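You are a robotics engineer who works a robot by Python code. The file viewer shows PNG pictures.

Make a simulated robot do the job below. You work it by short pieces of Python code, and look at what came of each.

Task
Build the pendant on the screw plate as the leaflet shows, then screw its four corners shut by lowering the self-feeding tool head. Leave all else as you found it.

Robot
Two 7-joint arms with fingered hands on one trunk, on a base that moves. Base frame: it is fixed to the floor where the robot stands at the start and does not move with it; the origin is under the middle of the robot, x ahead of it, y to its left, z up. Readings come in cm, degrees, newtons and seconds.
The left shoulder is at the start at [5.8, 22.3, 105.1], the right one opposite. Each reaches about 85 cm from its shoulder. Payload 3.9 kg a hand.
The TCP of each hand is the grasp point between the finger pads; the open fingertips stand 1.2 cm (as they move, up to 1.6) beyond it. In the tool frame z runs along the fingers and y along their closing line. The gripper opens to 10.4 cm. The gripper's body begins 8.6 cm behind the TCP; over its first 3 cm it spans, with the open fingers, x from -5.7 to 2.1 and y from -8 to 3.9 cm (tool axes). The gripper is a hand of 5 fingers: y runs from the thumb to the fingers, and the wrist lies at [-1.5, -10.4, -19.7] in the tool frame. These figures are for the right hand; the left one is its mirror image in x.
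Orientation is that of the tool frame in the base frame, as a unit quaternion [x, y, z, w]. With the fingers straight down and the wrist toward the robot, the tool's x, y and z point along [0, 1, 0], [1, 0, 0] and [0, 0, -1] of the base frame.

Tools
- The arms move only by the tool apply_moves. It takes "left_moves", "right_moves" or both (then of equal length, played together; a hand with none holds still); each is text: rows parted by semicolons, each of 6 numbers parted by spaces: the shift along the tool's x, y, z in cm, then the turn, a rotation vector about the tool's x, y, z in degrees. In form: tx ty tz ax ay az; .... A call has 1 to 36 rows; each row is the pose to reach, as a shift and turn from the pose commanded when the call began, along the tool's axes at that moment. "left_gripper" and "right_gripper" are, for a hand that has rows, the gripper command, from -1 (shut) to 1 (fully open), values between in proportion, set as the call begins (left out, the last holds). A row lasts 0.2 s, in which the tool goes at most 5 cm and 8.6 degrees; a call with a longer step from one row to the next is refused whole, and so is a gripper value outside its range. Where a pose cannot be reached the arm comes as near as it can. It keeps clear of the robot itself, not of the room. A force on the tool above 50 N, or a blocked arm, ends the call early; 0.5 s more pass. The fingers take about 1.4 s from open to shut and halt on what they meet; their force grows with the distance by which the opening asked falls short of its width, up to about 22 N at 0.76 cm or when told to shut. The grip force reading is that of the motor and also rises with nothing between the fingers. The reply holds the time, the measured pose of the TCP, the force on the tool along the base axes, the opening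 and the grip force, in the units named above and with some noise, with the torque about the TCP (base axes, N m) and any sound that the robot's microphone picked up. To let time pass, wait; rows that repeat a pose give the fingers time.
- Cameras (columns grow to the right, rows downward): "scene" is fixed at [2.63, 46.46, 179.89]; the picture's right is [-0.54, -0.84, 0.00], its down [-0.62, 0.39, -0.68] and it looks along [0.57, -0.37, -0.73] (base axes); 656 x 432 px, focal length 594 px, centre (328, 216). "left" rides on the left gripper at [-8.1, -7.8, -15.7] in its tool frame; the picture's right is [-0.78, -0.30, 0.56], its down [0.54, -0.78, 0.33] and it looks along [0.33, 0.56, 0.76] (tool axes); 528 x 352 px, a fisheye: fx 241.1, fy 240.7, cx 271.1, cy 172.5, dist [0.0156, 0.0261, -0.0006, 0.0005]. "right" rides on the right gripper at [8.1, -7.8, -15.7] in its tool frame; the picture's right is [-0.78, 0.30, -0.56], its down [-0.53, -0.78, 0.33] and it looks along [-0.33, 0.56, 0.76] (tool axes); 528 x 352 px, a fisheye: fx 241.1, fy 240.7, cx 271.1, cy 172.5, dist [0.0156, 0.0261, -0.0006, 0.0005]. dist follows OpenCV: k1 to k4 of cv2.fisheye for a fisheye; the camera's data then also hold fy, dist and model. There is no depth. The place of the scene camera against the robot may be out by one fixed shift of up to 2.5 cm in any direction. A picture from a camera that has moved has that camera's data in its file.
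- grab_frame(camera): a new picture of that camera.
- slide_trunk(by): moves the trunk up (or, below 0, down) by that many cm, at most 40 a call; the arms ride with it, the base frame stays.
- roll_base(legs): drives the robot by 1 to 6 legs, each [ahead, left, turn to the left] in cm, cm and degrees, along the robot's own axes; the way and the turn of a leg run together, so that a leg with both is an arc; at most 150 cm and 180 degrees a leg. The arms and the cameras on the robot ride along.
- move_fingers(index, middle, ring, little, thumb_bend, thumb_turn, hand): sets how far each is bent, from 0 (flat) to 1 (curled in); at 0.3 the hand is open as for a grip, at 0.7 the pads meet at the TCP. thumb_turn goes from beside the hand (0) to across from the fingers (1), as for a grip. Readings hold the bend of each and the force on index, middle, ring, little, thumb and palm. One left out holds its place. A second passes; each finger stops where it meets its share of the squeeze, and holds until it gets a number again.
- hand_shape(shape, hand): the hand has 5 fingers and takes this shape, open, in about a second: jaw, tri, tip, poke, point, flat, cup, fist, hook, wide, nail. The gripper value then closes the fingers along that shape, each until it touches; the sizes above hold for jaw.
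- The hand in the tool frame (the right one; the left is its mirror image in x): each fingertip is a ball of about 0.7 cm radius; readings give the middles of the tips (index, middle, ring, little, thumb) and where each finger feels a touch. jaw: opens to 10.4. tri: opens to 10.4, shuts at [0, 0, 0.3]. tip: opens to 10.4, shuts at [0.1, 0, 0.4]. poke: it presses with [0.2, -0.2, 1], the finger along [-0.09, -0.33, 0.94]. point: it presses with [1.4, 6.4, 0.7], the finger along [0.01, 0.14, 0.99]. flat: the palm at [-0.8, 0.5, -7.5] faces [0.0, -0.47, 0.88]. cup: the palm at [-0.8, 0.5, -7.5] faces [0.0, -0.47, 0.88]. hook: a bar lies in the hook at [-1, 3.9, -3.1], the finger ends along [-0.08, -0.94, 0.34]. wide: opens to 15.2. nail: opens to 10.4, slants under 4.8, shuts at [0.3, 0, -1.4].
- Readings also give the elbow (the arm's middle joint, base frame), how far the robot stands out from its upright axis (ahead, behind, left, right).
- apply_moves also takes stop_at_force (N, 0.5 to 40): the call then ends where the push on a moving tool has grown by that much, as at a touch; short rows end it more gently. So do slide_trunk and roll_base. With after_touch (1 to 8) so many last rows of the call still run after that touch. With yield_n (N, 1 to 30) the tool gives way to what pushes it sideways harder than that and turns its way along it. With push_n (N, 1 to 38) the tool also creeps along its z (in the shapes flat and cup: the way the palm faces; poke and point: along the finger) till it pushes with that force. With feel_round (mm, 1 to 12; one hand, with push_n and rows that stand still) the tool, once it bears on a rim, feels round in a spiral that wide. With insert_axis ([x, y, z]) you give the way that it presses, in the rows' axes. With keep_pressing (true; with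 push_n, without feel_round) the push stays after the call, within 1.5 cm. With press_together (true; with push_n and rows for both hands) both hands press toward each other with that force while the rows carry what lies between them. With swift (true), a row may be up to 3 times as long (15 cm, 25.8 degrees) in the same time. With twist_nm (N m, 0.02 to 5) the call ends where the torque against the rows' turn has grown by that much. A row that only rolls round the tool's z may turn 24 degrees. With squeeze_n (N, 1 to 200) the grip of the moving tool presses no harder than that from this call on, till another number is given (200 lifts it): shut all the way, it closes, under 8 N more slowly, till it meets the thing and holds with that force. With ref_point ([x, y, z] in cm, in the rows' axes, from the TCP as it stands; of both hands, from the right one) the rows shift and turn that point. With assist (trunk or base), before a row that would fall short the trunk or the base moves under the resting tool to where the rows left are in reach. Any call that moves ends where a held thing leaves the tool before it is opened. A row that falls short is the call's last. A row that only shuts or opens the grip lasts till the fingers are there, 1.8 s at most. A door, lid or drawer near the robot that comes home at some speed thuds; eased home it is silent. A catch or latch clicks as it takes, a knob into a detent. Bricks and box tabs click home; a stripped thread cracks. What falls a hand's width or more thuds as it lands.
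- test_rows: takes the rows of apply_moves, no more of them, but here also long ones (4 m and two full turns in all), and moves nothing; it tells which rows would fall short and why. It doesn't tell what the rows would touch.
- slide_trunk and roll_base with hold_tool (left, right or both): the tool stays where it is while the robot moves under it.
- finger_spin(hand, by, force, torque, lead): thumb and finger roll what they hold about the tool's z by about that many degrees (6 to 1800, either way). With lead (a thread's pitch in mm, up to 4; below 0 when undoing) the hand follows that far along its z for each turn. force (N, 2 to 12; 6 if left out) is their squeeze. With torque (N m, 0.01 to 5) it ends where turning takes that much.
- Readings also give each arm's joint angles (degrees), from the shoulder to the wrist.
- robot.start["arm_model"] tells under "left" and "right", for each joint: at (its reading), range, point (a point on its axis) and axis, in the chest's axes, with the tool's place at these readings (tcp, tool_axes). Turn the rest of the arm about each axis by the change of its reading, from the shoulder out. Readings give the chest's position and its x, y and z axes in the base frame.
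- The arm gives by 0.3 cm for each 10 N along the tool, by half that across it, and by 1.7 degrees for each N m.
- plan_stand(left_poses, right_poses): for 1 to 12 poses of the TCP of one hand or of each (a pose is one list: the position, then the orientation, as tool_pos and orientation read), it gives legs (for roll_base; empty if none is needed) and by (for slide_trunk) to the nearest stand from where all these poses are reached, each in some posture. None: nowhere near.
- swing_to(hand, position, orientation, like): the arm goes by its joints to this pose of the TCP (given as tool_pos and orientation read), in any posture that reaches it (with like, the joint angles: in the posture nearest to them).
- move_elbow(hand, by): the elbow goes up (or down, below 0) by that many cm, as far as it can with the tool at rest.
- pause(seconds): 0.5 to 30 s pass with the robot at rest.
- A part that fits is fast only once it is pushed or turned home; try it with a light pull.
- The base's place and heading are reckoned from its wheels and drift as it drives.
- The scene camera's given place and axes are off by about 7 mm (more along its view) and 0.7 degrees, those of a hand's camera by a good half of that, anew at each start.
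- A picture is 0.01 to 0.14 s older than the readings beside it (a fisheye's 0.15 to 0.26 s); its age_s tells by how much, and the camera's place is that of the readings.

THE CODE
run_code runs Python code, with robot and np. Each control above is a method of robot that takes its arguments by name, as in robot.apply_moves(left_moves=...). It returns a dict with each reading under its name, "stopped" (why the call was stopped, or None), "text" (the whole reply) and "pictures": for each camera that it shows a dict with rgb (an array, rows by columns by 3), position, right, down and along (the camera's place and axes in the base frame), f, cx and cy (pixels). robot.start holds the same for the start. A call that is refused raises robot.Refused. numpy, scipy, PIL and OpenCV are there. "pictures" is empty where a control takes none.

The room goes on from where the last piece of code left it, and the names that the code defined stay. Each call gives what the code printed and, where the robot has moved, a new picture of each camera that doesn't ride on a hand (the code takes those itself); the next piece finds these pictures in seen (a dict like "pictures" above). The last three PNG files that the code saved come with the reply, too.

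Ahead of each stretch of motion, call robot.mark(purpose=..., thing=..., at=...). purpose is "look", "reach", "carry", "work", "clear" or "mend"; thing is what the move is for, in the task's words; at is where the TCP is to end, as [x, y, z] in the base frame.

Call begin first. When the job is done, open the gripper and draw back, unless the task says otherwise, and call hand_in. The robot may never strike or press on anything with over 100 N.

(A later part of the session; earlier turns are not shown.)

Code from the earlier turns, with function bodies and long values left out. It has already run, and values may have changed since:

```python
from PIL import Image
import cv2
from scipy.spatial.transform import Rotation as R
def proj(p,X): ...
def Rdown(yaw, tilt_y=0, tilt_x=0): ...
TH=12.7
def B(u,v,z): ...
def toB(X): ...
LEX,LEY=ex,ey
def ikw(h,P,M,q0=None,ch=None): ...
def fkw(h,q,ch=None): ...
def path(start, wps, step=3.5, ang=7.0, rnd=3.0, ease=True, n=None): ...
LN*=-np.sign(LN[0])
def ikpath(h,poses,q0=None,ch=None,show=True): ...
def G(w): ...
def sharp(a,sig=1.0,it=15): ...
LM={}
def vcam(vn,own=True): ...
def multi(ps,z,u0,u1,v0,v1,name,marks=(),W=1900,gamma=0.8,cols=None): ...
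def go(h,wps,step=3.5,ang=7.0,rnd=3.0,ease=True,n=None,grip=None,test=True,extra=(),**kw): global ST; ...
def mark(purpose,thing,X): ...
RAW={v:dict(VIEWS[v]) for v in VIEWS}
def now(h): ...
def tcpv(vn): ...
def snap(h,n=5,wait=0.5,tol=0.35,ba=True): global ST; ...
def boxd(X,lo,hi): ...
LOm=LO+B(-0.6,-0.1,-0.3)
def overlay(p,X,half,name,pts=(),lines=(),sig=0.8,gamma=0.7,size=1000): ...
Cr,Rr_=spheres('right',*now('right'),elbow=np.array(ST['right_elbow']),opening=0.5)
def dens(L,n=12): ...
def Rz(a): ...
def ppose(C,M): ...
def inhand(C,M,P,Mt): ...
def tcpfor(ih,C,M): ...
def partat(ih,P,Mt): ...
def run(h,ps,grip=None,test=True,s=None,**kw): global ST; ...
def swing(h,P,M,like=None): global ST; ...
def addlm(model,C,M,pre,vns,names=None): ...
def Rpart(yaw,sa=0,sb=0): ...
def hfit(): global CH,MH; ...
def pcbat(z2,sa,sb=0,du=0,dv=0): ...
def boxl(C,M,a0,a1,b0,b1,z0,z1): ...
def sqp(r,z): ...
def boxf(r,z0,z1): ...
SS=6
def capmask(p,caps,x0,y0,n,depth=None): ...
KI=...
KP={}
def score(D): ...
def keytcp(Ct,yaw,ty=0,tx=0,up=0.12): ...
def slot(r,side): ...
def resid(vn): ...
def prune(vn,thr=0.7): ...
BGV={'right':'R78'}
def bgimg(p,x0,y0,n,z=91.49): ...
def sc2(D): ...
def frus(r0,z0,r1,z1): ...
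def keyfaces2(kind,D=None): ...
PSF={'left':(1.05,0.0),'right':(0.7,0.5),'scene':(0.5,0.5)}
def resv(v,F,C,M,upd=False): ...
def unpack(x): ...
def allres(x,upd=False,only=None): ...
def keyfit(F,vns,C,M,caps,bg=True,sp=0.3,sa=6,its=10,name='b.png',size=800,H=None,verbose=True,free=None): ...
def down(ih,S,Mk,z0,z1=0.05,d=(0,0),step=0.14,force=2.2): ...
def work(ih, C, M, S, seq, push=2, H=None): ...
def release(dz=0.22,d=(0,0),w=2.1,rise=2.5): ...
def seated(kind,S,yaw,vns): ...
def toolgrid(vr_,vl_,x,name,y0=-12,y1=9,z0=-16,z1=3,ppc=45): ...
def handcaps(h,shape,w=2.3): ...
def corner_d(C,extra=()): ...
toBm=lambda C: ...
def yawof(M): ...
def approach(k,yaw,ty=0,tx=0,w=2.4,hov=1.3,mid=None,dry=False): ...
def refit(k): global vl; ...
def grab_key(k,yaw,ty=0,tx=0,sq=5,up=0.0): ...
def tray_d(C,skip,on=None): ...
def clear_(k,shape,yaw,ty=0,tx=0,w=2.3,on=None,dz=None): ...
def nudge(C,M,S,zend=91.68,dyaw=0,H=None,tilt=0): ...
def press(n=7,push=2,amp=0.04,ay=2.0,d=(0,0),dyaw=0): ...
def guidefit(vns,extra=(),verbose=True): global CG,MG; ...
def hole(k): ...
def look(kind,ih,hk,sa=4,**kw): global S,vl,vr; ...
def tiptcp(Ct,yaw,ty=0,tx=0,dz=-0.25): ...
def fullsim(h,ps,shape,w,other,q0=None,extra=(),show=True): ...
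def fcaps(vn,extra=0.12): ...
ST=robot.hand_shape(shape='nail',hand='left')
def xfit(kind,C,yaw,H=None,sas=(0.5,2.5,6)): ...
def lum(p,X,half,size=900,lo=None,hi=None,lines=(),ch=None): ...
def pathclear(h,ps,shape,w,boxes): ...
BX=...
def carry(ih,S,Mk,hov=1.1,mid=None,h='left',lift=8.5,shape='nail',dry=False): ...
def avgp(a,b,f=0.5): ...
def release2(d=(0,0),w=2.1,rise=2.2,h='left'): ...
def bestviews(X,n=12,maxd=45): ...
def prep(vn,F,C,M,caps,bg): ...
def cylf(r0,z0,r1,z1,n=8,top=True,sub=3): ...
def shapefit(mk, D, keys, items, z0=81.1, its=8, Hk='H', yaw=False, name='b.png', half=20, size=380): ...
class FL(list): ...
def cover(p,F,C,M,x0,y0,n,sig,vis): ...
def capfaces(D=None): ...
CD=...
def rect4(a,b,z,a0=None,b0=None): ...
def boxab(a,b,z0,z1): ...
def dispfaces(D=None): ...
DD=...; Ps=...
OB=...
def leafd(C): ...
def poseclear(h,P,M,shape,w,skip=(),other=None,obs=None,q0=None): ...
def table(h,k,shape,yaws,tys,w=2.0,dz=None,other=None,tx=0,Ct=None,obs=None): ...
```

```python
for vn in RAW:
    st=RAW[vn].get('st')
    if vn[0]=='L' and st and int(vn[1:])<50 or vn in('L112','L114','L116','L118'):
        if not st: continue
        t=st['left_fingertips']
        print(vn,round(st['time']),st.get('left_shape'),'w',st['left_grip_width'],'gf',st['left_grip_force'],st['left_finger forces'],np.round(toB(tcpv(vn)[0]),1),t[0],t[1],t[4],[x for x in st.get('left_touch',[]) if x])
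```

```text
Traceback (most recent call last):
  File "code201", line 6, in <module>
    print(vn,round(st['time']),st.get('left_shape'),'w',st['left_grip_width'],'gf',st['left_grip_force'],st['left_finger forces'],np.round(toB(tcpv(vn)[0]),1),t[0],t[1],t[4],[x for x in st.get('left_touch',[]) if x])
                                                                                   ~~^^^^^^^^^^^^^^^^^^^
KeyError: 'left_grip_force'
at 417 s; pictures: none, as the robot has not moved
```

```python
print(list(ST.keys()))
for vn in RAW:
    st=RAW[vn].get('st')
    if vn[0]=='L' and st and int(vn[1:])<50 or vn in('L112','L114','L116','L118'):
        if not st: continue
        t=st['left_fingertips']
        print(vn,round(st['time']),st.get('left_shape'),'w',st['left_grip_width'],st['left_finger forces'],np.round(toB(tcpv(vn)[0]),1),t[0],t[1],t[4],[x for x in st.get('left_touch',[]) if x])
```

```text
['stopped', 'text', 'time', 'left_tool_pos', 'left_orientation', 'left_contact_force', 'left_mean force', 'left_ft_torque', 'left_grip_width', 'left_grasp_force', 'left_shape', 'left_bend', 'left_finger forces', 'left_fingertips', 'left_joint angles', 'left_elbow', 'right_tool_pos', 'right_orientation', 'right_contact_force', 'right_mean force', 'right_ft_torque', 'right_grip_width', 'right_grasp_force', 'right_shape', 'right_bend', 'right_finger forces', 'right_fingertips', 'right_joint angles', 'right_elbow', 'trunk travel left (down, up)', 'robot x, y, heading', 'stands out', 'chest position', 'chest axes', 'pictures']
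L5 24 tip w 2.0 [0.0, 0.1, 0.1, 0.1, 0.0, 0.1] [68.7 14.1 83.4] [0.07, 1.76, 0.34] [0.91, -0.3, -4.64] [0.0, -1.91, 0.3] []
L6 26 tip w 0.65 [11.3, 0.0, 0.1, 0.0, 9.7, 0.0] [68.7 14.1 83.4] [-0.03, 0.9, 0.36] [0.9, -0.3, -5.5] [0.01, -1.14, 0.38] [[-0.11, 0.58, 0.55], [0.18, -0.7, 0.28]]
L7 31 tip w 0.66 [10.1, 0.1, 0.0, 0.0, 10.0, 0.0] [96.1  7.6 92. ] [-0.22, 0.95, 0.41] [0.88, -0.3, -5.9] [-0.13, -1.17, 0.29] [[-0.08, 0.48, 0.42], [0.04, -0.58, 0.22]]
L8 33 tip w 0.66 [10.5, 0.0, 0.0, 0.0, 9.9, 0.1] [96.2  7.7 91.1] [-0.22, 0.95, 0.41] [0.88, -0.3, -5.9] [-0.13, -1.17, 0.29] [[-0.14, 0.47, 0.38], [-0.05, -0.59, 0.26]]
L9 51 tip w 0.44 [9.9, 0.0, 0.1, 0.0, 10.3, 0.1] [95.9  8.  91. ] [-0.18, 0.9, 0.49] [0.88, -0.3, -5.9] [-0.13, -1.17, 0.29] [[-0.09, 0.56, 0.39], [0.02, -0.59, 0.33]]
L10 61 tip w 0.44 [9.1, 0.0, 0.0, 0.0, 8.9, 0.0] [95.9  7.9 91.1] [-0.18, 0.9, 0.49] [0.88, -0.3, -5.9] [-0.13, -1.17, 0.29] [[-0.1, 0.52, 0.42], [-0.06, -0.71, 0.3]]
L12 63 tip w 0.44 [9.2, 0.0, 0.0, 0.0, 9.6, 0.0] [96.3  7.6 91. ] [-0.18, 0.9, 0.49] [0.88, -0.3, -5.9] [-0.13, -1.17, 0.29] [[-0.07, 0.52, 0.38], [0.02, -0.7, 0.36]]
L14 66 tip w 0.46 [10.1, 0.0, 0.1, 0.0, 10.4, 0.0] [96.3  7.6 91. ] [-0.16, 0.84, 0.38] [0.88, -0.3, -5.9] [-0.13, -1.17, 0.29] [[-0.14, 0.43, 0.36], [-0.01, -0.72, 0.26]]
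L16 68 tip w 0.51 [0.1, 0.0, 0.0, 0.1, 0.1, 0.1] [96.3  7.5 90.2] [-0.16, 0.2, 0.22] [0.93, -0.1, -5.86] [-0.15, -0.69, 0.22] []
L18 71 tip w 2.03 [0.0, 0.0, 0.0, 0.0, 0.1, 0.1] [95.  11.  93.2] [-0.07, 1.75, 0.49] [0.89, -0.46, -4.69] [-0.04, -1.85, 0.29] []
L19 78 tri w 2.12 [0.1, 0.0, 0.1, 0.0, 0.1, 0.1] [65.2 14.2 85.2] [-0.96, 1.69, 0.46] [0.88, 1.72, 0.39] [0.06, -1.75, 0.22] []
L20 81 tri w 2.12 [0.0, 0.0, 0.1, 0.0, 0.0, 0.0] [64.9 14.2 83.3] [-0.96, 1.69, 0.46] [0.88, 1.72, 0.39] [0.06, -1.75, 0.22] []
L21 83 tri w 0.53 [4.5, 2.4, 0.0, 0.1, 4.3, 0.1] [64.9 14.2 83.3] [-0.93, 0.61, 0.39] [0.91, 0.83, 0.42] [-0.05, -1.1, 0.2] [[-0.53, 0.45, 0.66], [0.52, 0.43, 0.24], [-0.02, -0.5, 0.21]]
L22 88 tri w 0.3 [4.8, 5.0, 0.1, 0.1, 4.9, 0.0] [96.1  8.  91.3] [-0.88, 0.63, 0.52] [0.91, 0.83, 0.42] [-0.01, -1.14, 0.31] [[-0.39, 0.45, 0.43], [0.46, 0.46, 0.44], [0.13, -0.53, 0.36]]
L24 91 tri w 0.3 [4.5, 5.0, 0.0, 0.0, 6.0, 0.0] [96.1  7.7 90.3] [-0.78, 0.65, 0.52] [0.91, 0.83, 0.42] [-0.01, -1.14, 0.31] [[-0.4, 0.31, 0.35], [0.57, 0.54, 0.34], [0.0, -0.59, 0.4]]
L26 96 tri w 2.71 [0.1, 0.1, 0.0, 0.0, 0.1, 0.0] [94.9 14.4 94.4] [-0.8, 1.97, 0.38] [0.92, 2.04, 0.39] [-0.04, -2.13, 0.32] []
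L28 102 fingers w 1.08 [0.1, 0.0, 0.1, 0.1, 0.1, 0.0] [95.1 15.9 91.1] [-0.11, 1.15, 0.31] [0.9, 0.26, -3.22] [0.07, -1.4, 0.24] []
L30 115 fingers w 2.62 [0.0, 0.0, 0.0, 0.0, 0.0, 0.0] [95.1 16.4 83. ] [-0.63, 2.04, 0.27] [1.12, 8.65, -0.41] [0.05, -2.16, 0.35] []
L31 118 fingers w 0.62 [3.3, 0.0, 0.1, 0.1, 4.6, 0.1] [95.2 16.5 81.6] [-0.71, 0.91, 0.23] [1.12, 8.65, -0.41] [0.18, -0.99, 0.38] [[-0.55, 0.46, 0.39], [0.04, -0.53, 0.77]]
L32 123 fingers w 0.61 [3.1, 0.1, 0.0, 0.0, 2.9, 0.1] [91.4  4.6 90.9] [-0.71, 0.91, 0.23] [1.12, 8.65, -0.41] [0.18, -0.99, 0.38] [[-0.48, 0.44, 0.47], [-0.06, -0.46, 0.62]]
L34 127 fingers w 1.52 [0.0, 0.0, 0.0, 0.0, 0.0, 0.0] [91.5  4.6 90.3] [-0.58, 1.33, 0.23] [1.12, 8.65, -0.41] [-0.1, -1.72, 0.28] []
L36 132 tip w 10.39 [0.1, 0.0, 0.0, 0.0, 0.0, 0.0] [91.   4.1 94.4] [-0.02, 5.78, 0.14] [0.92, -0.43, -4.68] [0.03, -6.04, 0.11] []
L38 136 tip w 2.14 [0.7, 0.0, 0.0, 0.0, 0.0, 0.1] [91.2  4.  89.9] [0.01, 1.65, 0.36] [0.87, -0.4, -5.4] [-0.04, -1.55, 0.14] [[-0.28, 1.74, 1.19]]
L39 138 tip w 0.77 [9.8, 0.0, 0.1, 0.0, 7.9, 0.0] [91.2  4.  90. ] [-0.06, 1.09, 0.48] [0.92, -0.4, -5.4] [-0.06, -1.12, 0.3] [[-0.05, 0.7, 0.52], [-0.12, -0.51, 0.39]]
L40 144 tip w 0.77 [3.8, 0.1, 0.0, 0.0, 3.8, 0.0] [86.5  8.2 91.1] [-0.06, 1.09, 0.48] [0.92, -0.27, -5.57] [-0.08, -1.14, 0.27] [[-0.09, 0.67, 0.37], [-0.22, -0.52, 0.42]]
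L42 147 tip w 0.83 [4.1, 0.1, 0.1, 0.0, 4.0, 0.0] [86.3  8.2 90.2] [-0.06, 1.09, 0.48] [0.8, -0.17, -5.58] [-0.01, -1.12, 0.3] [[-0.13, 0.65, 0.39], [-0.29, -0.49, 0.39]]
L44 149 tip w 0.88 [4.5, 0.1, 0.0, 0.1, 4.1, 0.0] [86.3  8.3 90.2] [-0.14, 1.02, 0.41] [0.87, -0.24, -5.72] [-0.06, -1.05, 0.12] [[0.1, 0.72, 0.51], [-0.16, -0.63, 0.48]]
L47 151 tip w 2.8 [0.0, 0.1, 0.1, 0.0, 0.0, 0.1] [86.1  8.2 93.2] [-0.01, 1.99, 0.35] [0.78, -0.38, -4.67] [-0.02, -2.16, 0.25] []
L48 155 tri w 7.57 [0.0, 0.0, 0.1, 0.0, 0.0, 0.1] [74.1  8.  85.7] [-0.87, 4.51, 0.45] [0.88, 4.47, 0.37] [-0.04, -4.59, 0.31] []
L49 164 tri w 5.34 [6.0, 6.0, 0.0, 0.0, 12.0, 0.1] [91.3  7.9 92.3] [-0.79, 3.39, 0.4] [0.82, 3.38, 0.41] [0.06, -3.58, 0.31] [[-0.97, 3.05, 0.42], [0.9, 2.89, 0.49], [-0.04, -2.94, 0.29]]
L112 318 tip w 2.26 [0.0, 0.0, 0.0, 0.0, 0.1, 0.0] [ 74.4 -11.4  84.5] [0.01, 1.77, 0.36] [0.91, -0.44, -4.62] [-0.03, -2.02, 0.27] []
at 417 s; pictures: none, as the robot has not moved
```

```python
KEYB={('k%d%d'%(r,c)):((91.3+a-0.7,7.77+b-0.7,0),(91.3+a+0.7,7.77+b+0.7,92.74)) for r,a in enumerate((1.7,-0.8,-3.3,-5.8)) for c,b in enumerate((-1.3,1.3))}
KEYB['guide']=((83.9,5.0,0),(96.4,10.5,91.49)); KEYB['wall']=((98.7,4.8,0),(100,10.7,91.7)); KEYB['fixt']=OB['fixt']
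def armclear(h,P,M,q0,other):
    q,e=ikw(h,P,M,np.array(q0,float),None); el=fkw(h,q)[2][3]; wr=P+M@np.array([1.5 if h=='left' else -1.5,-10.4,-19.7])
    C=np.array([wr+(el-wr)*f for f in (0,.2,.4,.6,.8,1)]); Rr=np.array([4.8,4.7,5,5.3,5.5,5.8])
    return q,e,float((np.linalg.norm(C[:,None]-other[0][None],axis=2)-Rr[:,None]-other[1][None]).min())
gp=handcaps('left','tip',1)[2]; q0=ST['left_joint angles']
def rep(tag,Ct,yaw,ty,w,obs,skip=(),tx=0):
    M=Rdown(TH+yaw,ty,tx); P=Ct-M@gp; d=poseclear('left',P,M,'tip',w,skip=skip,other=(Cr,Rr_),obs=obs); q,e,ao=armclear('left',P,M,q0,(Cr,Rr_))
    print(tag,yaw,ty,{k:round(v,2) for k,v in sorted(d.items(),key=lambda a:a[1])[:3]},'other %.1f arm %.1f'%(d['other'],ao),np.round(q).astype(int),round(e,2))
for yaw,ty in ((25,-20),(30,-15),(35,-20),(-135,20),(-135,30)): rep('pick',KP['orange'][0]-[0,0,.25],yaw,ty,1.9,OB,('orange',))
for yaw,ty in ((-55,-20),(-45,-20),(50,-20),(-55,25),(-90,25)): rep('place',B(95.3,9.07,92.8-.25),yaw,ty,1.2,KEYB)
for yaw,ty in ((-65,0),(-70,0),(-65,5)): rep('pick t',KP['teal'][0]-[0,0,.25],yaw,ty,1.8,OB,('teal','orange'))
for yaw,ty in ((-55,0),(-65,0)): rep('place t',B(95.3,6.47,92.8-.25),yaw,ty,1.2,KEYB)
print(toB(hole('gr1')),toB(hole('gr0')))
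```

```text
pick 25 -20 {'disp': 0.55, 'strip1': 0.58, 'fixt': 0.82} other 8.7 arm 15.7 [100   3 -97 100  48 -91 132] 0.01
pick 30 -15 {'disp': 0.44, 'strip1': 0.54, 'tray': 0.82} other 7.1 arm 13.4 [101  -2 -97  95  53 -96 132] 0.01
pick 35 -20 {'disp': 0.34, 'strip1': 0.5, 'tray': 0.82} other 7.6 arm 14.0 [ 99  -1 -96  97  50 -97 140] 0.0
pick -135 20 {'disp': 0.25, 'strip1': 0.34, 'tray': 0.85} other 10.4 arm 10.4 [ 95  11 -88  75 118 -62 -85] 0.01
pick -135 30 {'disp': 0.24, 'strip1': 0.34, 'tray': 0.85} other 13.2 arm 13.6 [ 97  16 -94  84 120 -49 -90] 0.0
place -55 -20 {'k01': 0.12, 'guide': 0.21, 'k00': 1.7} other 7.8 arm 19.6 [104  -3 -73   7 113 -80 -39] 0.69
place -45 -20 {'k01': -0.08, 'guide': 0.21, 'k00': 1.9} other 8.2 arm 20.0 [101   8 -75  30 109 -71 -19] 0.01
place 50 -20 {'k01': -0.19, 'k00': 0.18, 'guide': 0.21} other 5.8 arm 8.9 [108   7 -92  66  57 -88 116] 0.0
place -55 25 {'k01': -0.06, 'guide': 0.25, 'k00': 1.55} other 6.8 arm 15.9 [110  17 -96  71  77 -53  -2] 0.0
place -90 25 {'guide': 0.25, 'k00': 0.47, 'k01': 0.8} other 7.2 arm 19.5 [104  18 -85  59 106 -57 -61] 0.0
pick t -65 0 {'strip2': 0.31, 'cover': 0.42, 'disp': 0.48} other 10.8 arm 10.8 [102   4 -96  91  75 -50  29] 0.0
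pick t -70 0 {'strip2': 0.32, 'disp': 0.37, 'cover': 0.55} other 10.2 arm 10.2 [101   4 -95  90  79 -49  21] 0.01
pick t -65 5 {'strip2': 0.3, 'cover': 0.42, 'disp': 0.49} other 11.7 arm 11.8 [103   3 -98  93  69 -52  33] 0.02
place t -55 0 {'k00': 0.11, 'k01': 0.2, 'guide': 0.23} other 4.7 arm 15.8 [104   8 -82  44  99 -64 -21] 0.0
place t -65 0 {'guide': 0.23, 'k01': 0.32, 'k00': 0.33} other 4.7 arm 15.7 [104   4 -79  33 105 -70 -38] 0.01
[95.3   9.03 92.73] [95.28  6.43 92.73]
at 417 s; pictures: none, as the robot has not moved
```

```python
_boxd=boxd
def poseclear(h,P,M,shape,w,skip=(),other=None,obs=None,q0=None):
    Ch_,Rh,gp=handcaps(h,shape,w); C=P+Ch_@M.T; Cb=toBm(C); d={}
    for k,b in (obs or OB).items():
        if k in skip: continue
        if len(b)==2: d[k]=float((boxd(Cb,*b)-Rh).min())
        else: d[k]=float((boxd((C-b[2])@b[3],b[0],b[1])-Rh).min())
    d['leaf']=float((leafd(C)-Rh).min())
    if other is not None: d['other']=float((np.linalg.norm(C[:,None]-other[0][None],axis=2)-Rh[:,None]-other[1][None]).min())
    return d
OB['disp']=((-1.05,-2.2,-1),(0.95,2.2,0),*KP['disp'])
for yaw,ty in ((-50,30),(-50,35),(-55,32),(-60,30),(-60,35),(-65,30)): rep('pick',KP['orange'][0]-[0,0,.25],yaw,ty,1.9,OB,('orange',))
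for yaw,ty in ((-60,32),(-65,32),(-70,32)): rep('place',B(95.3,9.07,92.8-.25),yaw,ty,1.2,KEYB)
def pathrep(h,ps,shape,w,obs,skip=(),other=None,q0=None):
    o=ikpath(h,ps,q0 or ST[h+'_joint angles'],show=False); mn={}
    for i,((P,M),(q,e)) in enumerate(zip(ps,o)):
        d=poseclear(h,P,M,shape,w,skip,other,obs)
        el=fkw(h,q)[2][3]; wr=P+M@np.array([1.5 if h=='left' else -1.5,-10.4,-19.7]); C=np.array([wr+(el-wr)*f for f in (0,.2,.4,.6,.8,1)]); Rr=np.array([4.8,4.7,5,5.3,5.5,5.8])
        d['armleaf']=float((leafd(C)-Rr).min()); d['ik']=-e
        if other is not None: d['arm']=float((np.linalg.norm(C[:,None]-other[0][None],axis=2)-Rr[:,None]-other[1][None]).min())
        for k,v in d.items():
            if k not in mn or v<mn[k][0]: mn[k]=(round(v,2),i)
    print(len(ps),{k:v for k,v in sorted(mn.items(),key=lambda a:a[1][0]) if v[0]<4},np.round(o[-1][0]).astype(int)); return mn
ALL={**OB,**KEYB,'postL':BX['postL']}
YO,TY=-58,32
Mo=Rdown(TH+YO,TY,0); Po=KP['orange'][0]-[0,0,.25]-Mo@gp
s=now('left'); Pm=B(78,2,96); Mm=Rdown(TH-35,18,0)
ps1=path(s,[(Pm,Mm)],step=4,ang=8); pathrep('left',ps1,'nail',2.1,ALL,other=(Cr,Rr_))
print({k:round(v,1) for k,v in poseclear('left',Pm,Mm,'tip',10.4,other=(Cr,Rr_),obs=ALL).items() if v<4})
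ps2=path((Pm,Mm),[(Po+B(-1.5,0.5,8),Mo),(Po+[0,0,1.6],Mo)],step=3,ang=7); pathrep('left',ps2,'tip',2.0,ALL,('orange',),other=(Cr,Rr_));pathrep('left',ps2[:4],'tip',7,ALL,('orange',),other=(Cr,Rr_));
```

```text
pick -50 30 {'strip1': 0.25, 'disp': 0.59, 'fixt': 0.83} other 12.4 arm 15.5 [ 110   -1 -107  100   49  -71   54] 0.01
pick -50 35 {'strip1': 0.26, 'disp': 0.54, 'tray': 0.86} other 12.7 arm 15.2 [ 111   -3 -109  100   47  -74   55] 0.01
pick -55 32 {'strip1': 0.26, 'disp': 0.49, 'tray': 0.86} other 12.6 arm 16.4 [ 110    0 -108  101   47  -69   51] 0.01
pick -60 30 {'strip1': 0.26, 'disp': 0.41, 'tray': 0.85} other 12.6 arm 16.2 [ 110    3 -107  103   47  -64   46] 0.0
pick -60 35 {'strip1': 0.26, 'disp': 0.41, 'tray': 0.86} other 12.9 arm 17.3 [ 111    1 -109  103   44  -67   49] 0.02
pick -65 30 {'strip1': 0.26, 'disp': 0.35, 'tray': 0.85} other 12.7 arm 16.3 [ 109    5 -107  104   47  -60   42] 0.0
place -60 32 {'k01': -0.03, 'guide': 0.25, 'k00': 1.23} other 6.8 arm 15.8 [112  18 -99  76  72 -49  -2] 0.0
place -65 32 {'k01': 0.09, 'guide': 0.25, 'k00': 1.05} other 6.9 arm 16.8 [111  20 -99  76  76 -47 -10] 0.01
place -70 32 {'k01': 0.22, 'guide': 0.25, 'k00': 0.88} other 7.1 arm 17.9 [111  21 -98  75  81 -45 -19] 0.0
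7 {'ik': (np.float64(-0.02), 0), 'k31': (2.23, 0), 'k21': (2.32, 0), 'k30': (2.41, 0), 'k20': (2.49, 0), 'k11': (3.15, 0), 'k10': (3.17, 0), 'guide': (3.24, 0)} [119  12 -93 100  69 -78  51]
{}
8 {'ik': (np.float64(-0.01), 7), 'disp': (1.68, 7), 'postR': (1.79, 7), 'strip1': (1.86, 7), 'fixt': (1.91, 7), 'tray': (2.46, 7)} [ 111    2 -106  103   48  -68   47]
4 {'ik': (np.float64(-0.01), 0), 'fixt': (2.74, 3), 'postR': (3.03, 3)} [118   6 -99 105  58 -72  45]
at 417 s; pictures: none, as the robot has not moved
```

```python
THING='orange light cap'
mark('reach',THING,Po)
run('left',ps1,s=s)
ST=robot.hand_shape(shape='tip',hand='left')
run('left',ps2,s=(Pm,Mm),grip=G(2.0))
vl=snap('left',n=5); vr=snap('right',n=4,wait=0); BGV['right']=vr
KI['orange']=('cap',0,['L48','L20']); KI['teal']=('cap',0,['L48','L20'])
KP['orange']=keyfit(capfaces(),[vl,'L48','L165'],*KP['orange'],fcaps(vl),bg=False,free=[1,1,0,0,0,0],size=600,sp=0.15,name='c.png',H=CD['H'])
print(keyfit(capfaces(),[vl],*KP['orange'],fcaps(vl),bg=False,free=[1,1,0,0,0,0],size=600,sp=0.15,name=None,H=CD['H'])[0])
def full(vn,name='d.png',f=3.2):
    a=vcam(vn)['rgbf']; Image.fromarray((np.clip(cv2.resize(sharp(a,0.8,10),None,fx=f,fy=f,interpolation=cv2.INTER_CUBIC)/255,0,1)**0.75*255).astype(np.uint8)).save(name)
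full(vl)
```

```text
left t 418.9 B [78.1   2.09 95.98] yaw -34.9 zax [ 0.18  0.25 -0.95] F [-0.2   0.46  0.2 ] T [ 0.    0.01 -0.01] w 2.14 gf 0.0 ff [0.0, 0.1, 0.0, 0.1, 0.2, 0.1]
   q [120.7, 12.4, -93.1, 100.2, 70.0, -78.3, 51.3] elbow [ 63.15  34.26 115.9 ] tips [-0.2, 1.82, -1.32] [-0.24, -1.77, -1.57] stopped: None
left t 422.1 B [76.16 -4.17 84.59] yaw -58.2 zax [ 0.46  0.27 -0.85] F [ 0.3  -0.48 -0.2 ] T [ 0.01 -0.01 -0.04] w 2.11 gf 0.0 ff [0.0, 0.1, 0.0, 0.0, 0.0, 0.0]
   q [111.5, 2.7, -104.9, 103.7, 47.6, -68.2, 47.1] elbow [ 64.56  28.71 110.36] tips [-0.06, 1.56, 0.35] [0.01, -1.54, 0.26] stopped: None
L166 landmarks 13 TCP [76.2  -4.32 84.65] yaw -58.26 zax [0.4536, 0.2747] VD [-0.05 -0.03  0.05 -0.02  0.01 -0.04] F [ 0.01 -0.41 -0.3 ] w 2.14
R167 landmarks 9 TCP [100.64  -5.65  96.17] yaw 63.49 zax [0.3387, 0.063] VD [-0.06  0.01  0.05  0.01 -0.    0.03] F [-0.11  0.43 -0.9 ] w 1.15
fit [76.31 -4.25 83.02] yaw 0.03, slope along a 0.11, along b 0.04 end [76.32 -4.25 81.1 ] cost 0.171
fit [76.37 -4.25 83.02] yaw 0.07, slope along a 0.10, along b 0.11 end [76.38 -4.25 81.1 ] cost 0.206
[75.44 12.64 83.02]
at 423 s; pictures: scene, c.png, d.png
```

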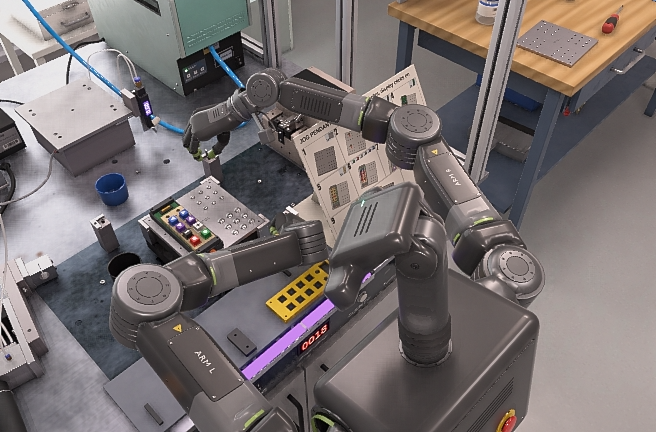

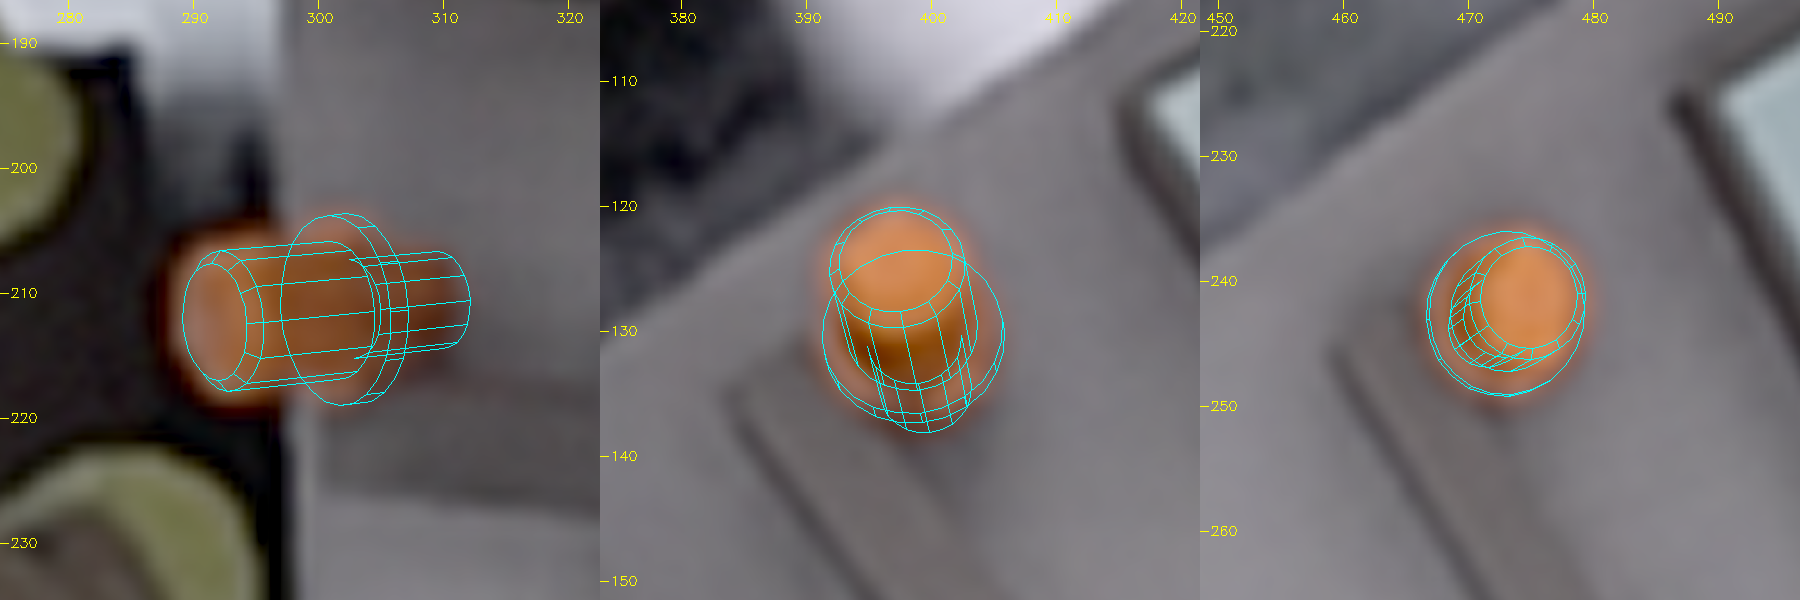

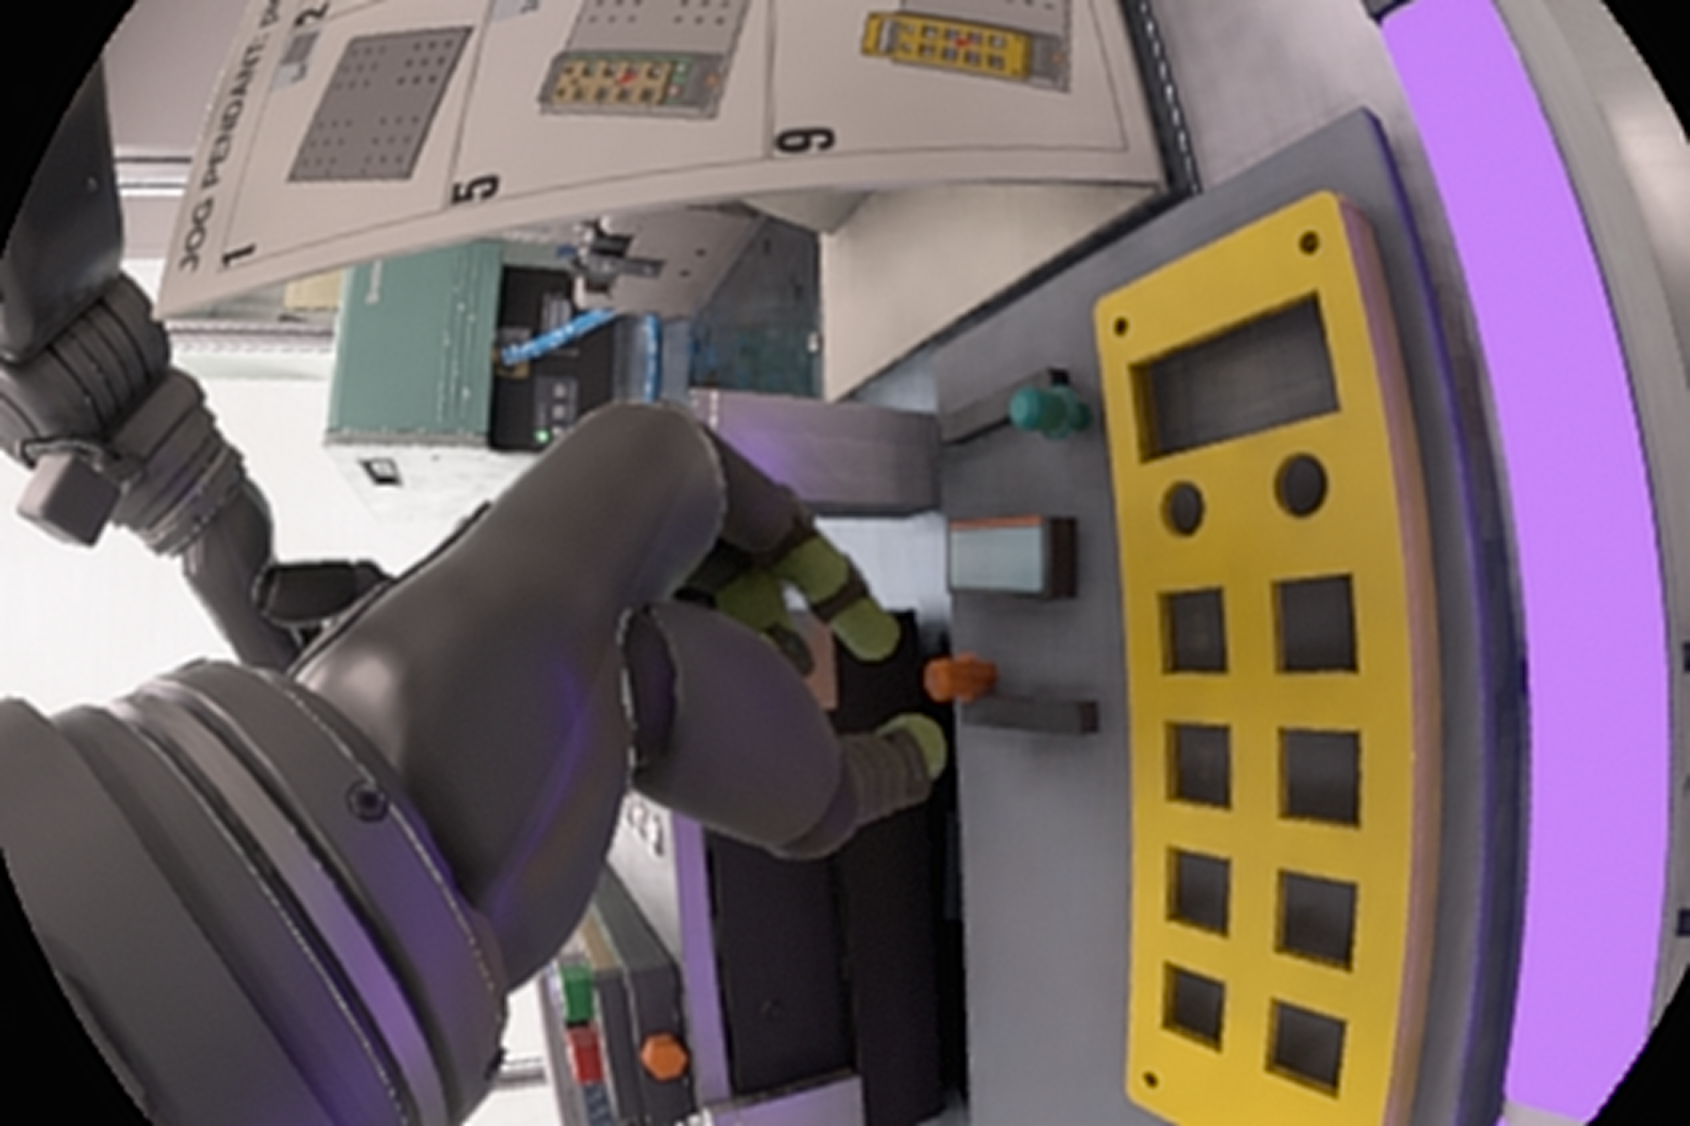

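```python
GT=np.array([-0.04,-0.03,0.34])
Po=KP['orange'][0]-[0,0,.3]-Mo@GT
go('left',[(Po,Mo)],n=4); vl=snap('left',n=3,wait=0); 
print('grip pt rel cap (tool axes)',np.round(tcpv(vl)[1].T@(tcpv(vl)[0]+tcpv(vl)[1]@GT-KP['orange'][0]+[0,0,.3]),2))
overlay(vcam(vl),KP['orange'][0]-[0,0,.6],35,'c.png',size=800,gamma=0.6);
```

```text
left t 423.7 B [76.29 -4.33 83.11] yaw -58.2 zax [ 0.45  0.28 -0.85] F [-0.02 -0.1   0.1 ] T [ 0.   -0.03  0.02] w 2.14 gf 0.1 ff [0.0, 0.0, 0.0, 0.0, 0.0, 0.0]
   q [109.9, 2.1, -105.9, 102.8, 46.3, -68.0, 47.4] elbow [ 65.19  28.97 109.68] tips [-0.02, 1.62, 0.34] [-0.03, -1.73, 0.38] stopped: None
["left joints allow a turn about the tool's z of: [120.0, -90.0]"]
L168 landmarks 12 TCP [76.28 -4.34 83.27] yaw -58.23 zax [0.4475, 0.281] VD [-0.13  0.01  0.01  0.02  0.02 -0.03] F [-0.02 -0.1   0.1 ] w 2.14
grip pt rel cap (tool axes) [ 0.19  0.03 -0.16]
at 424 s; pictures: scene, c.png
```

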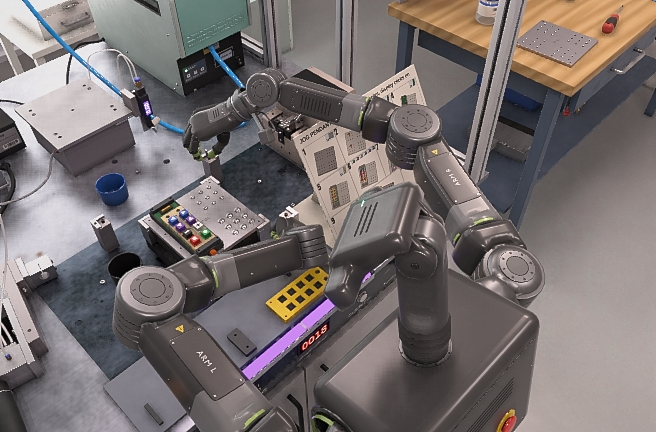

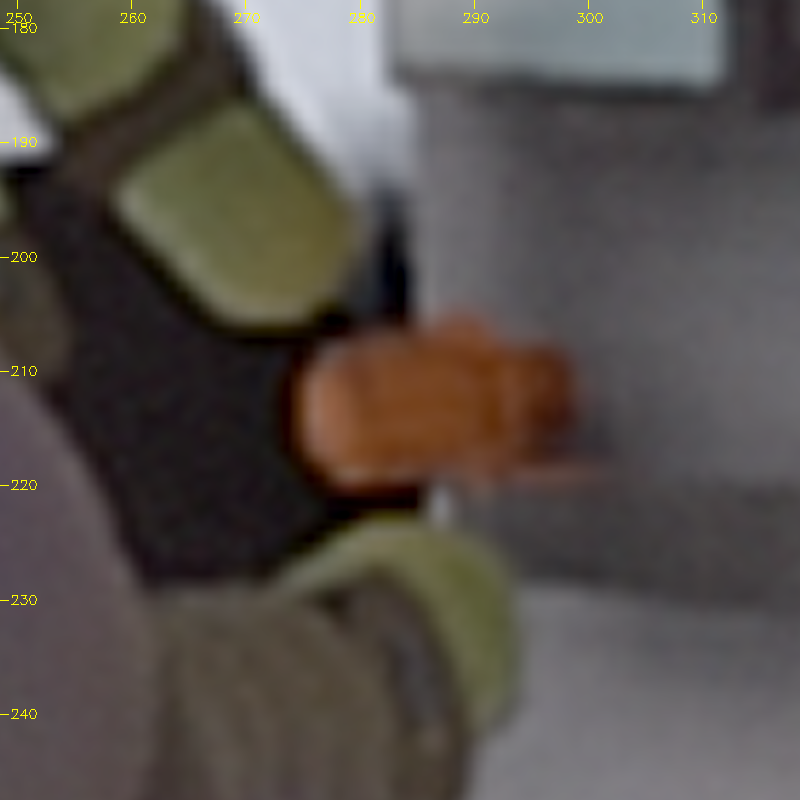

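```python
vl=snap('left',n=4)
P,M=tcpv(vl); e=P+M@GT-KP['orange'][0]+[0,0,.3]; print('grip pt error',np.round(toB(e),2))
```

```text
L169 landmarks 12 TCP [76.23 -4.4  83.15] yaw -58.26 zax [0.4474, 0.2805] VD [-0.01 -0.04  0.02 -0.01 -0.   -0.02] F [ 0.   0.  -0.3] w 2.14
grip pt error [ 0.02 -0.05  0.12]
at 424 s; pictures: scene
```

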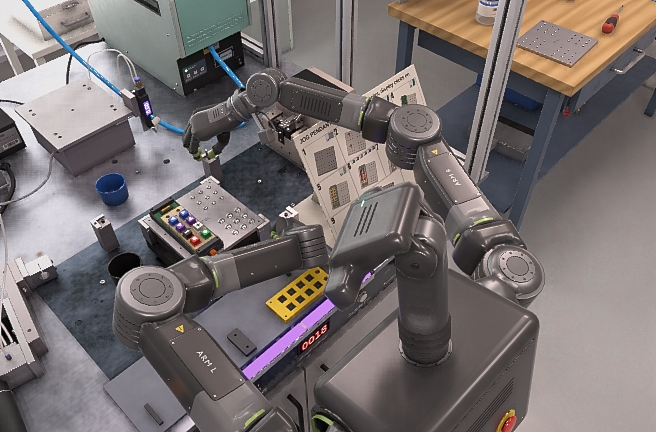

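```python
run('left',[(P-e,M)]*2,s=(P,M),grip=-1,squeeze_n=4,test=False)
vl=snap('left',n=4,wait=0.8); print(ST['left_finger forces'],ST['left_fingertips'][0],ST['left_fingertips'][4],ST.get('left_touch'))
C,M=keyfit(capfaces(),[vl],*KP['orange'],fcaps(vl),bg=False,size=800,sp=0.1,sa=3,name='c.png',H=CD['H'])
ih=inhand(*KP['orange'],*tcpv(vl)); print(ih[0])
```

```text
left t 425.0 B [76.34 -4.45 82.96] yaw -58.2 zax [ 0.45  0.28 -0.85] F [0.31 0.03 0.3 ] T [-0.01 -0.02  0.01] w 0.45 gf 3.7 ff [1.7, 0.0, 0.1, 0.0, 1.4, 0.0]
   q [109.8, 2.2, -106.0, 103.0, 46.1, -68.0, 47.6] elbow [ 65.17  28.8  109.28] tips [-0.15, 0.94, 0.54] [0.05, -1.1, 0.33] stopped: None
L170 landmarks 12 TCP [76.18 -4.35 83.01] yaw -58.23 zax [0.4471, 0.2814] VD [-0.08  0.08 -0.08  0.02  0.01 -0.02] F [-0.26 -0.25 -0.9 ] w 0.63
[3.8, 0.0, 0.1, 0.1, 3.9, 0.0] [-0.12, 0.95, 0.4] [-0.03, -1.17, 0.26] [[-0.09, 0.43, 0.38], None, None, None, [0.05, -0.5, 0.22]]
fit [76.35 -4.15 83.11] yaw 3.27, slope along a -4.59, along b 2.02 end [76.19 -4.09 81.2 ] cost 0.105
[ 0.15 -0.01  0.09]
at 426 s; pictures: scene, c.png
```

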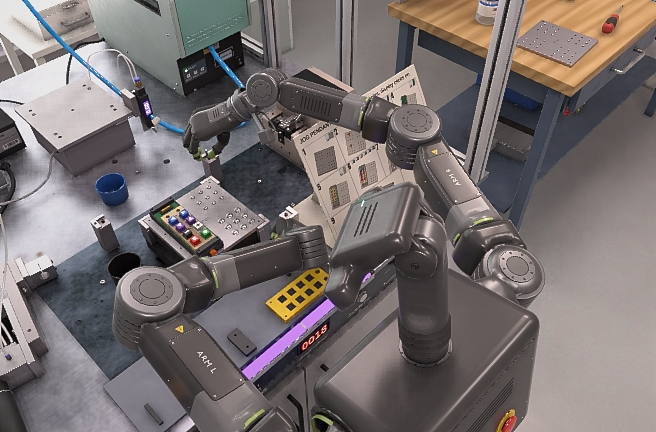

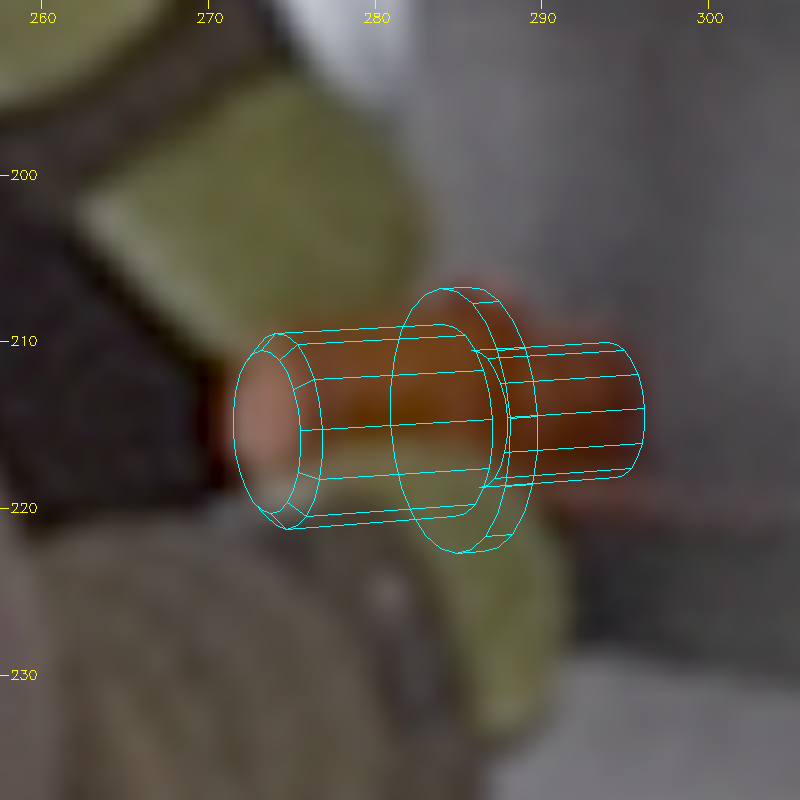

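```python
LM['Ggr1']['gone']=True
for k in ('orange',):
    if k in LM: LM[k]['gone']=True
print([k for k in LM if not LM[k].get('gone')])
S=B(95.29,9.05,92.64)
def carry2(ih,S,Mk,wps,hov=1.1,h='left',shape='tip',w=1.0,skip=(),other=None,go_=True,obs=None,step=3.8):
    Pt,Mt=tcpfor(ih,S+[0,0,hov],Mk); s=now(h); P,M=s; rv=R.from_matrix(M.T@Mt).as_rotvec()
    ws=[(X,M@R.from_rotvec(f*rv).as_matrix()) for X,f in wps]
    ps=path(s,ws+[(Pt+[0,0,2.4],Mt),(Pt+[0,0,0.6],Mt)],step=step,ang=7.5,rnd=3.5)+[(Pt+[0,0,0.25],Mt),(Pt,Mt)]
    mn=pathrep(h,ps,shape,w,obs or ALL,skip,other=other)
    if not go_: return ps
    assert min(v[0] for k,v in mn.items() if k!='ik')>0.3
    mark('carry',THING,Pt-[0,0,hov]); run(h,ps,s=s)
P,M=now('left')
carry2(ih,S,Rz(-12)@KP['orange'][1],[(P+B(-0.8,0,6),0),(P+B(-0.3,2,12.5),0.1),(B(86,5,97.5),0.6)],skip=('orange',),other=(Cr,Rr_))
vl=snap('left',n=5); vr=snap('right',n=5,wait=0)
print(ST['left_finger forces'],ST.get('left_touch'))
C,M=keyfit(capfaces(),[vl,vr],*partat(ih,*tcpv(vl)),fcaps(vl),sa=4,H=CD['H'],bg=False)
```

```text
['cNL', 'cNR', 'cFL', 'cs00', 'cs01', 'cs10', 'cs11', 'cs20', 'cs21', 'cs30', 'cs31', 'covA', 'covB', 'covC', 'covD', 'covR1', 'covR2', 'wash1', 'wash2', 'e0', 'e1', 'cFR', 'hold1', 'HhsFL', 'HhsNL', 'HhsFR', 'HhsNR', 'Ggr0']
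14 {'ik': (np.float64(-0.02), 8), 'k01': (0.57, 13), 'guide': (1.11, 13), 'k00': (1.31, 13), 'disp': (1.74, 0), 'strip1': (1.78, 0), 'postR': (1.92, 0), 'fixt': (1.99, 0), 'tray': (2.38, 0), 'k11': (2.58, 13), 'wall': (2.75, 13), 'k10': (3.01, 8), 'k21': (3.21, 8), 'k20': (3.26, 8), 'k30': (3.39, 7), 'k31': (3.8, 7)} [111  21 -95  74  82 -47 -20]
left t 429.1 B [95.15  9.25 93.79] yaw -69.9 zax [ 0.5   0.18 -0.85] F [-0.34 -0.13 -0.1 ] T [ 0.01 -0.01  0.02] w 0.43 gf 4.4 ff [3.8, 0.0, 0.0, 0.0, 3.8, 0.0]
   q [111.3, 21.3, -96.0, 76.1, 80.5, -46.8, -18.2] elbow [ 63.37  39.22 110.36] tips [-0.12, 0.95, 0.4] [-0.03, -1.17, 0.26] stopped: None
L171 landmarks 8 TCP [95.09  9.22 93.73] yaw -69.84 zax [0.4976, 0.1815] VD [-0.01 -0.05  0.03 -0.02  0.01 -0.02] F [1.09 0.27 0.5 ] w 0.43
R172 landmarks 7 TCP [100.65  -5.59  96.17] yaw 63.50 zax [0.3383, 0.0626] VD [-0.07  0.02  0.04  0.01  0.02  0.03] F [0.72 0.45 0.7 ] w 1.15
[3.8, 0.0, 0.1, 0.0, 3.7, 0.1] [[-0.13, 0.39, 0.38], None, None, None, [0.0, -0.52, 0.42]]
fit [95.3   9.07 93.8 ] yaw -11.89, slope along a -4.85, along b 10.28 end [95.22  9.43 91.92] cost 0.252
at 430 s; pictures: scene, b.png
```

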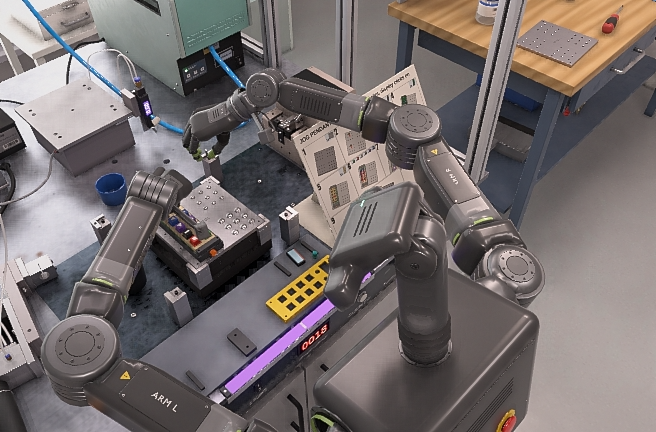

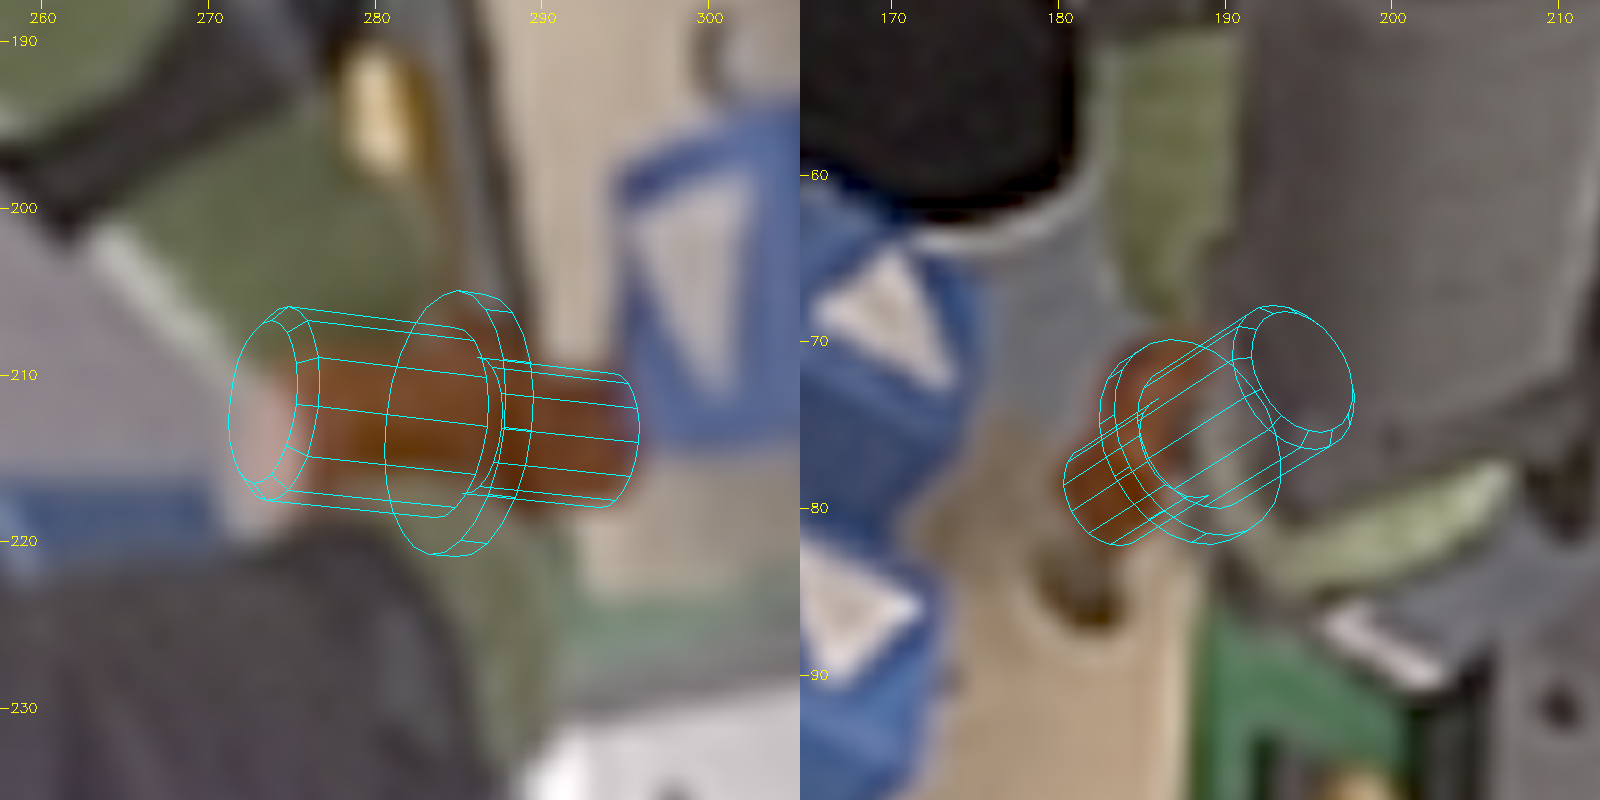

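```python
def fcaps2(vn_hand,extra=0.05):
    st=RAW[vn_hand]['st']; P,M=tcpv(vn_hand); t=np.array(st['left_fingertips']); i0=P+M@t[0]; t0=P+M@t[4]
    I=[(i0,i0+M@np.array([-.2,0.9,-1.5]),0.7+extra),(i0+M@np.array([-.2,0.9,-1.5]),i0+M@np.array([-.5,1.6,-3.9]),0.85+extra)]
    T=[(t0,t0+M@np.array([0,-1.05,-2.1]),0.8+extra),(t0+M@np.array([0,-1.05,-2.1]),t0+M@np.array([0,-1.9,-5.5]),0.95+extra)]
    return I,T
def huefit(F,vns,C,M,masks,chan,sp=0.2,sa=4,H=None,name='b.png',its=10,free=None,blur=0.9,half=22):
    C0,M0=C.copy(),M.copy(); x=np.zeros(6); pr=np.r_[[sp]*3,[np.radians(sa)/0.8]*3]
    if free is not None: pr=np.where(free,pr,0.003)
    pose=lambda x:(C0+x[:3],R.from_rotvec(x[3:]*0.8).as_matrix()@M0); V=[]
    F1=FL(F); F1.grp=[0]*len(F)
    for vn,mk in zip(vns,masks):
        v=prep(vn,F1,C,M,(),False); n=v['n']; a=v['p']['rgbf'][v['y0']:v['y0']+n,v['x0']:v['x0']+n]
        v['f']=chan(a); v['m']=cv2.dilate(v['m'].astype(np.uint8),np.ones((3,3),np.uint8))>0
        if mk: v['m']&=~capmask(v['p'],mk,v['x0'],v['y0'],n)
        V.append(v)
    def f(x):
        o=[]
        for v in V:
            A=1-cover(v['p'],F1,*pose(x),v['x0'],v['y0'],v['n'],0,v['vis'])[...,0]; A=cv2.GaussianBlur(A,(0,0),blur); v['A']=A
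            o.append((A-v['f'])[v['m']]/0.2)
        return np.r_[np.concatenate(o),x/pr]
    for it in range(its):
        r=f(x); w=1/np.sqrt(1+(r/2)**2); w[-6:]=1; J=np.array([(f(x+d)-f(x-d))/0.04 for d in 0.02*np.eye(6)]).T*w[:,None]
        x+=np.clip(-np.linalg.solve(J.T@J,J.T@(r*w)),-0.08,0.08)
    r=f(x); C,M=pose(x); print('hue',ppose(C,M),'end',toB(C+M@[0,0,-(H or CD['H'])]),'cost %.2f'%(r**2).mean())
    if name:
        top=np.hstack([overlay(v['p'],C+M@[0,0,-0.8],half,None,lines=[np.vstack([C+F[i][0]@M.T,C+M@F[i][0][0]]) for i in v['vis']],size=700,gamma=0.55) for v in V])
        bot=np.hstack([cv2.resize((np.clip(np.dstack([v['f'],v['A'],~v['m']*0.6]),0,1)*255).astype(np.uint8),(700,700),interpolation=cv2.INTER_NEAREST) for v in V])
        Image.fromarray(np.vstack([top,bot])).save(name)
    return C,M
def orangeness(a):
    s=a.sum(-1)+20; return np.clip(((a[...,0]-a[...,1])/s-0.055)/(0.2-0.055),0,1)
I,T=fcaps2(vl)
C,M=huefit(capfaces(),[vl,vr],*partat(ih,*tcpv(vl)),[T,I],orangeness)
guidefit([vl,vr],extra=[]); print(toB(hole('gr1')))
```

```text
hue [95.03  9.31 93.69] yaw -11.21, slope along a 10.14, along b 3.51 end [95.38  9.36 91.81] cost 0.70
guide [91.28  7.74 91.49] -0.06 [('R172', 'gr0', 0.0)]
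[95.29  9.04 92.73]
at 430 s; pictures: b.png
```

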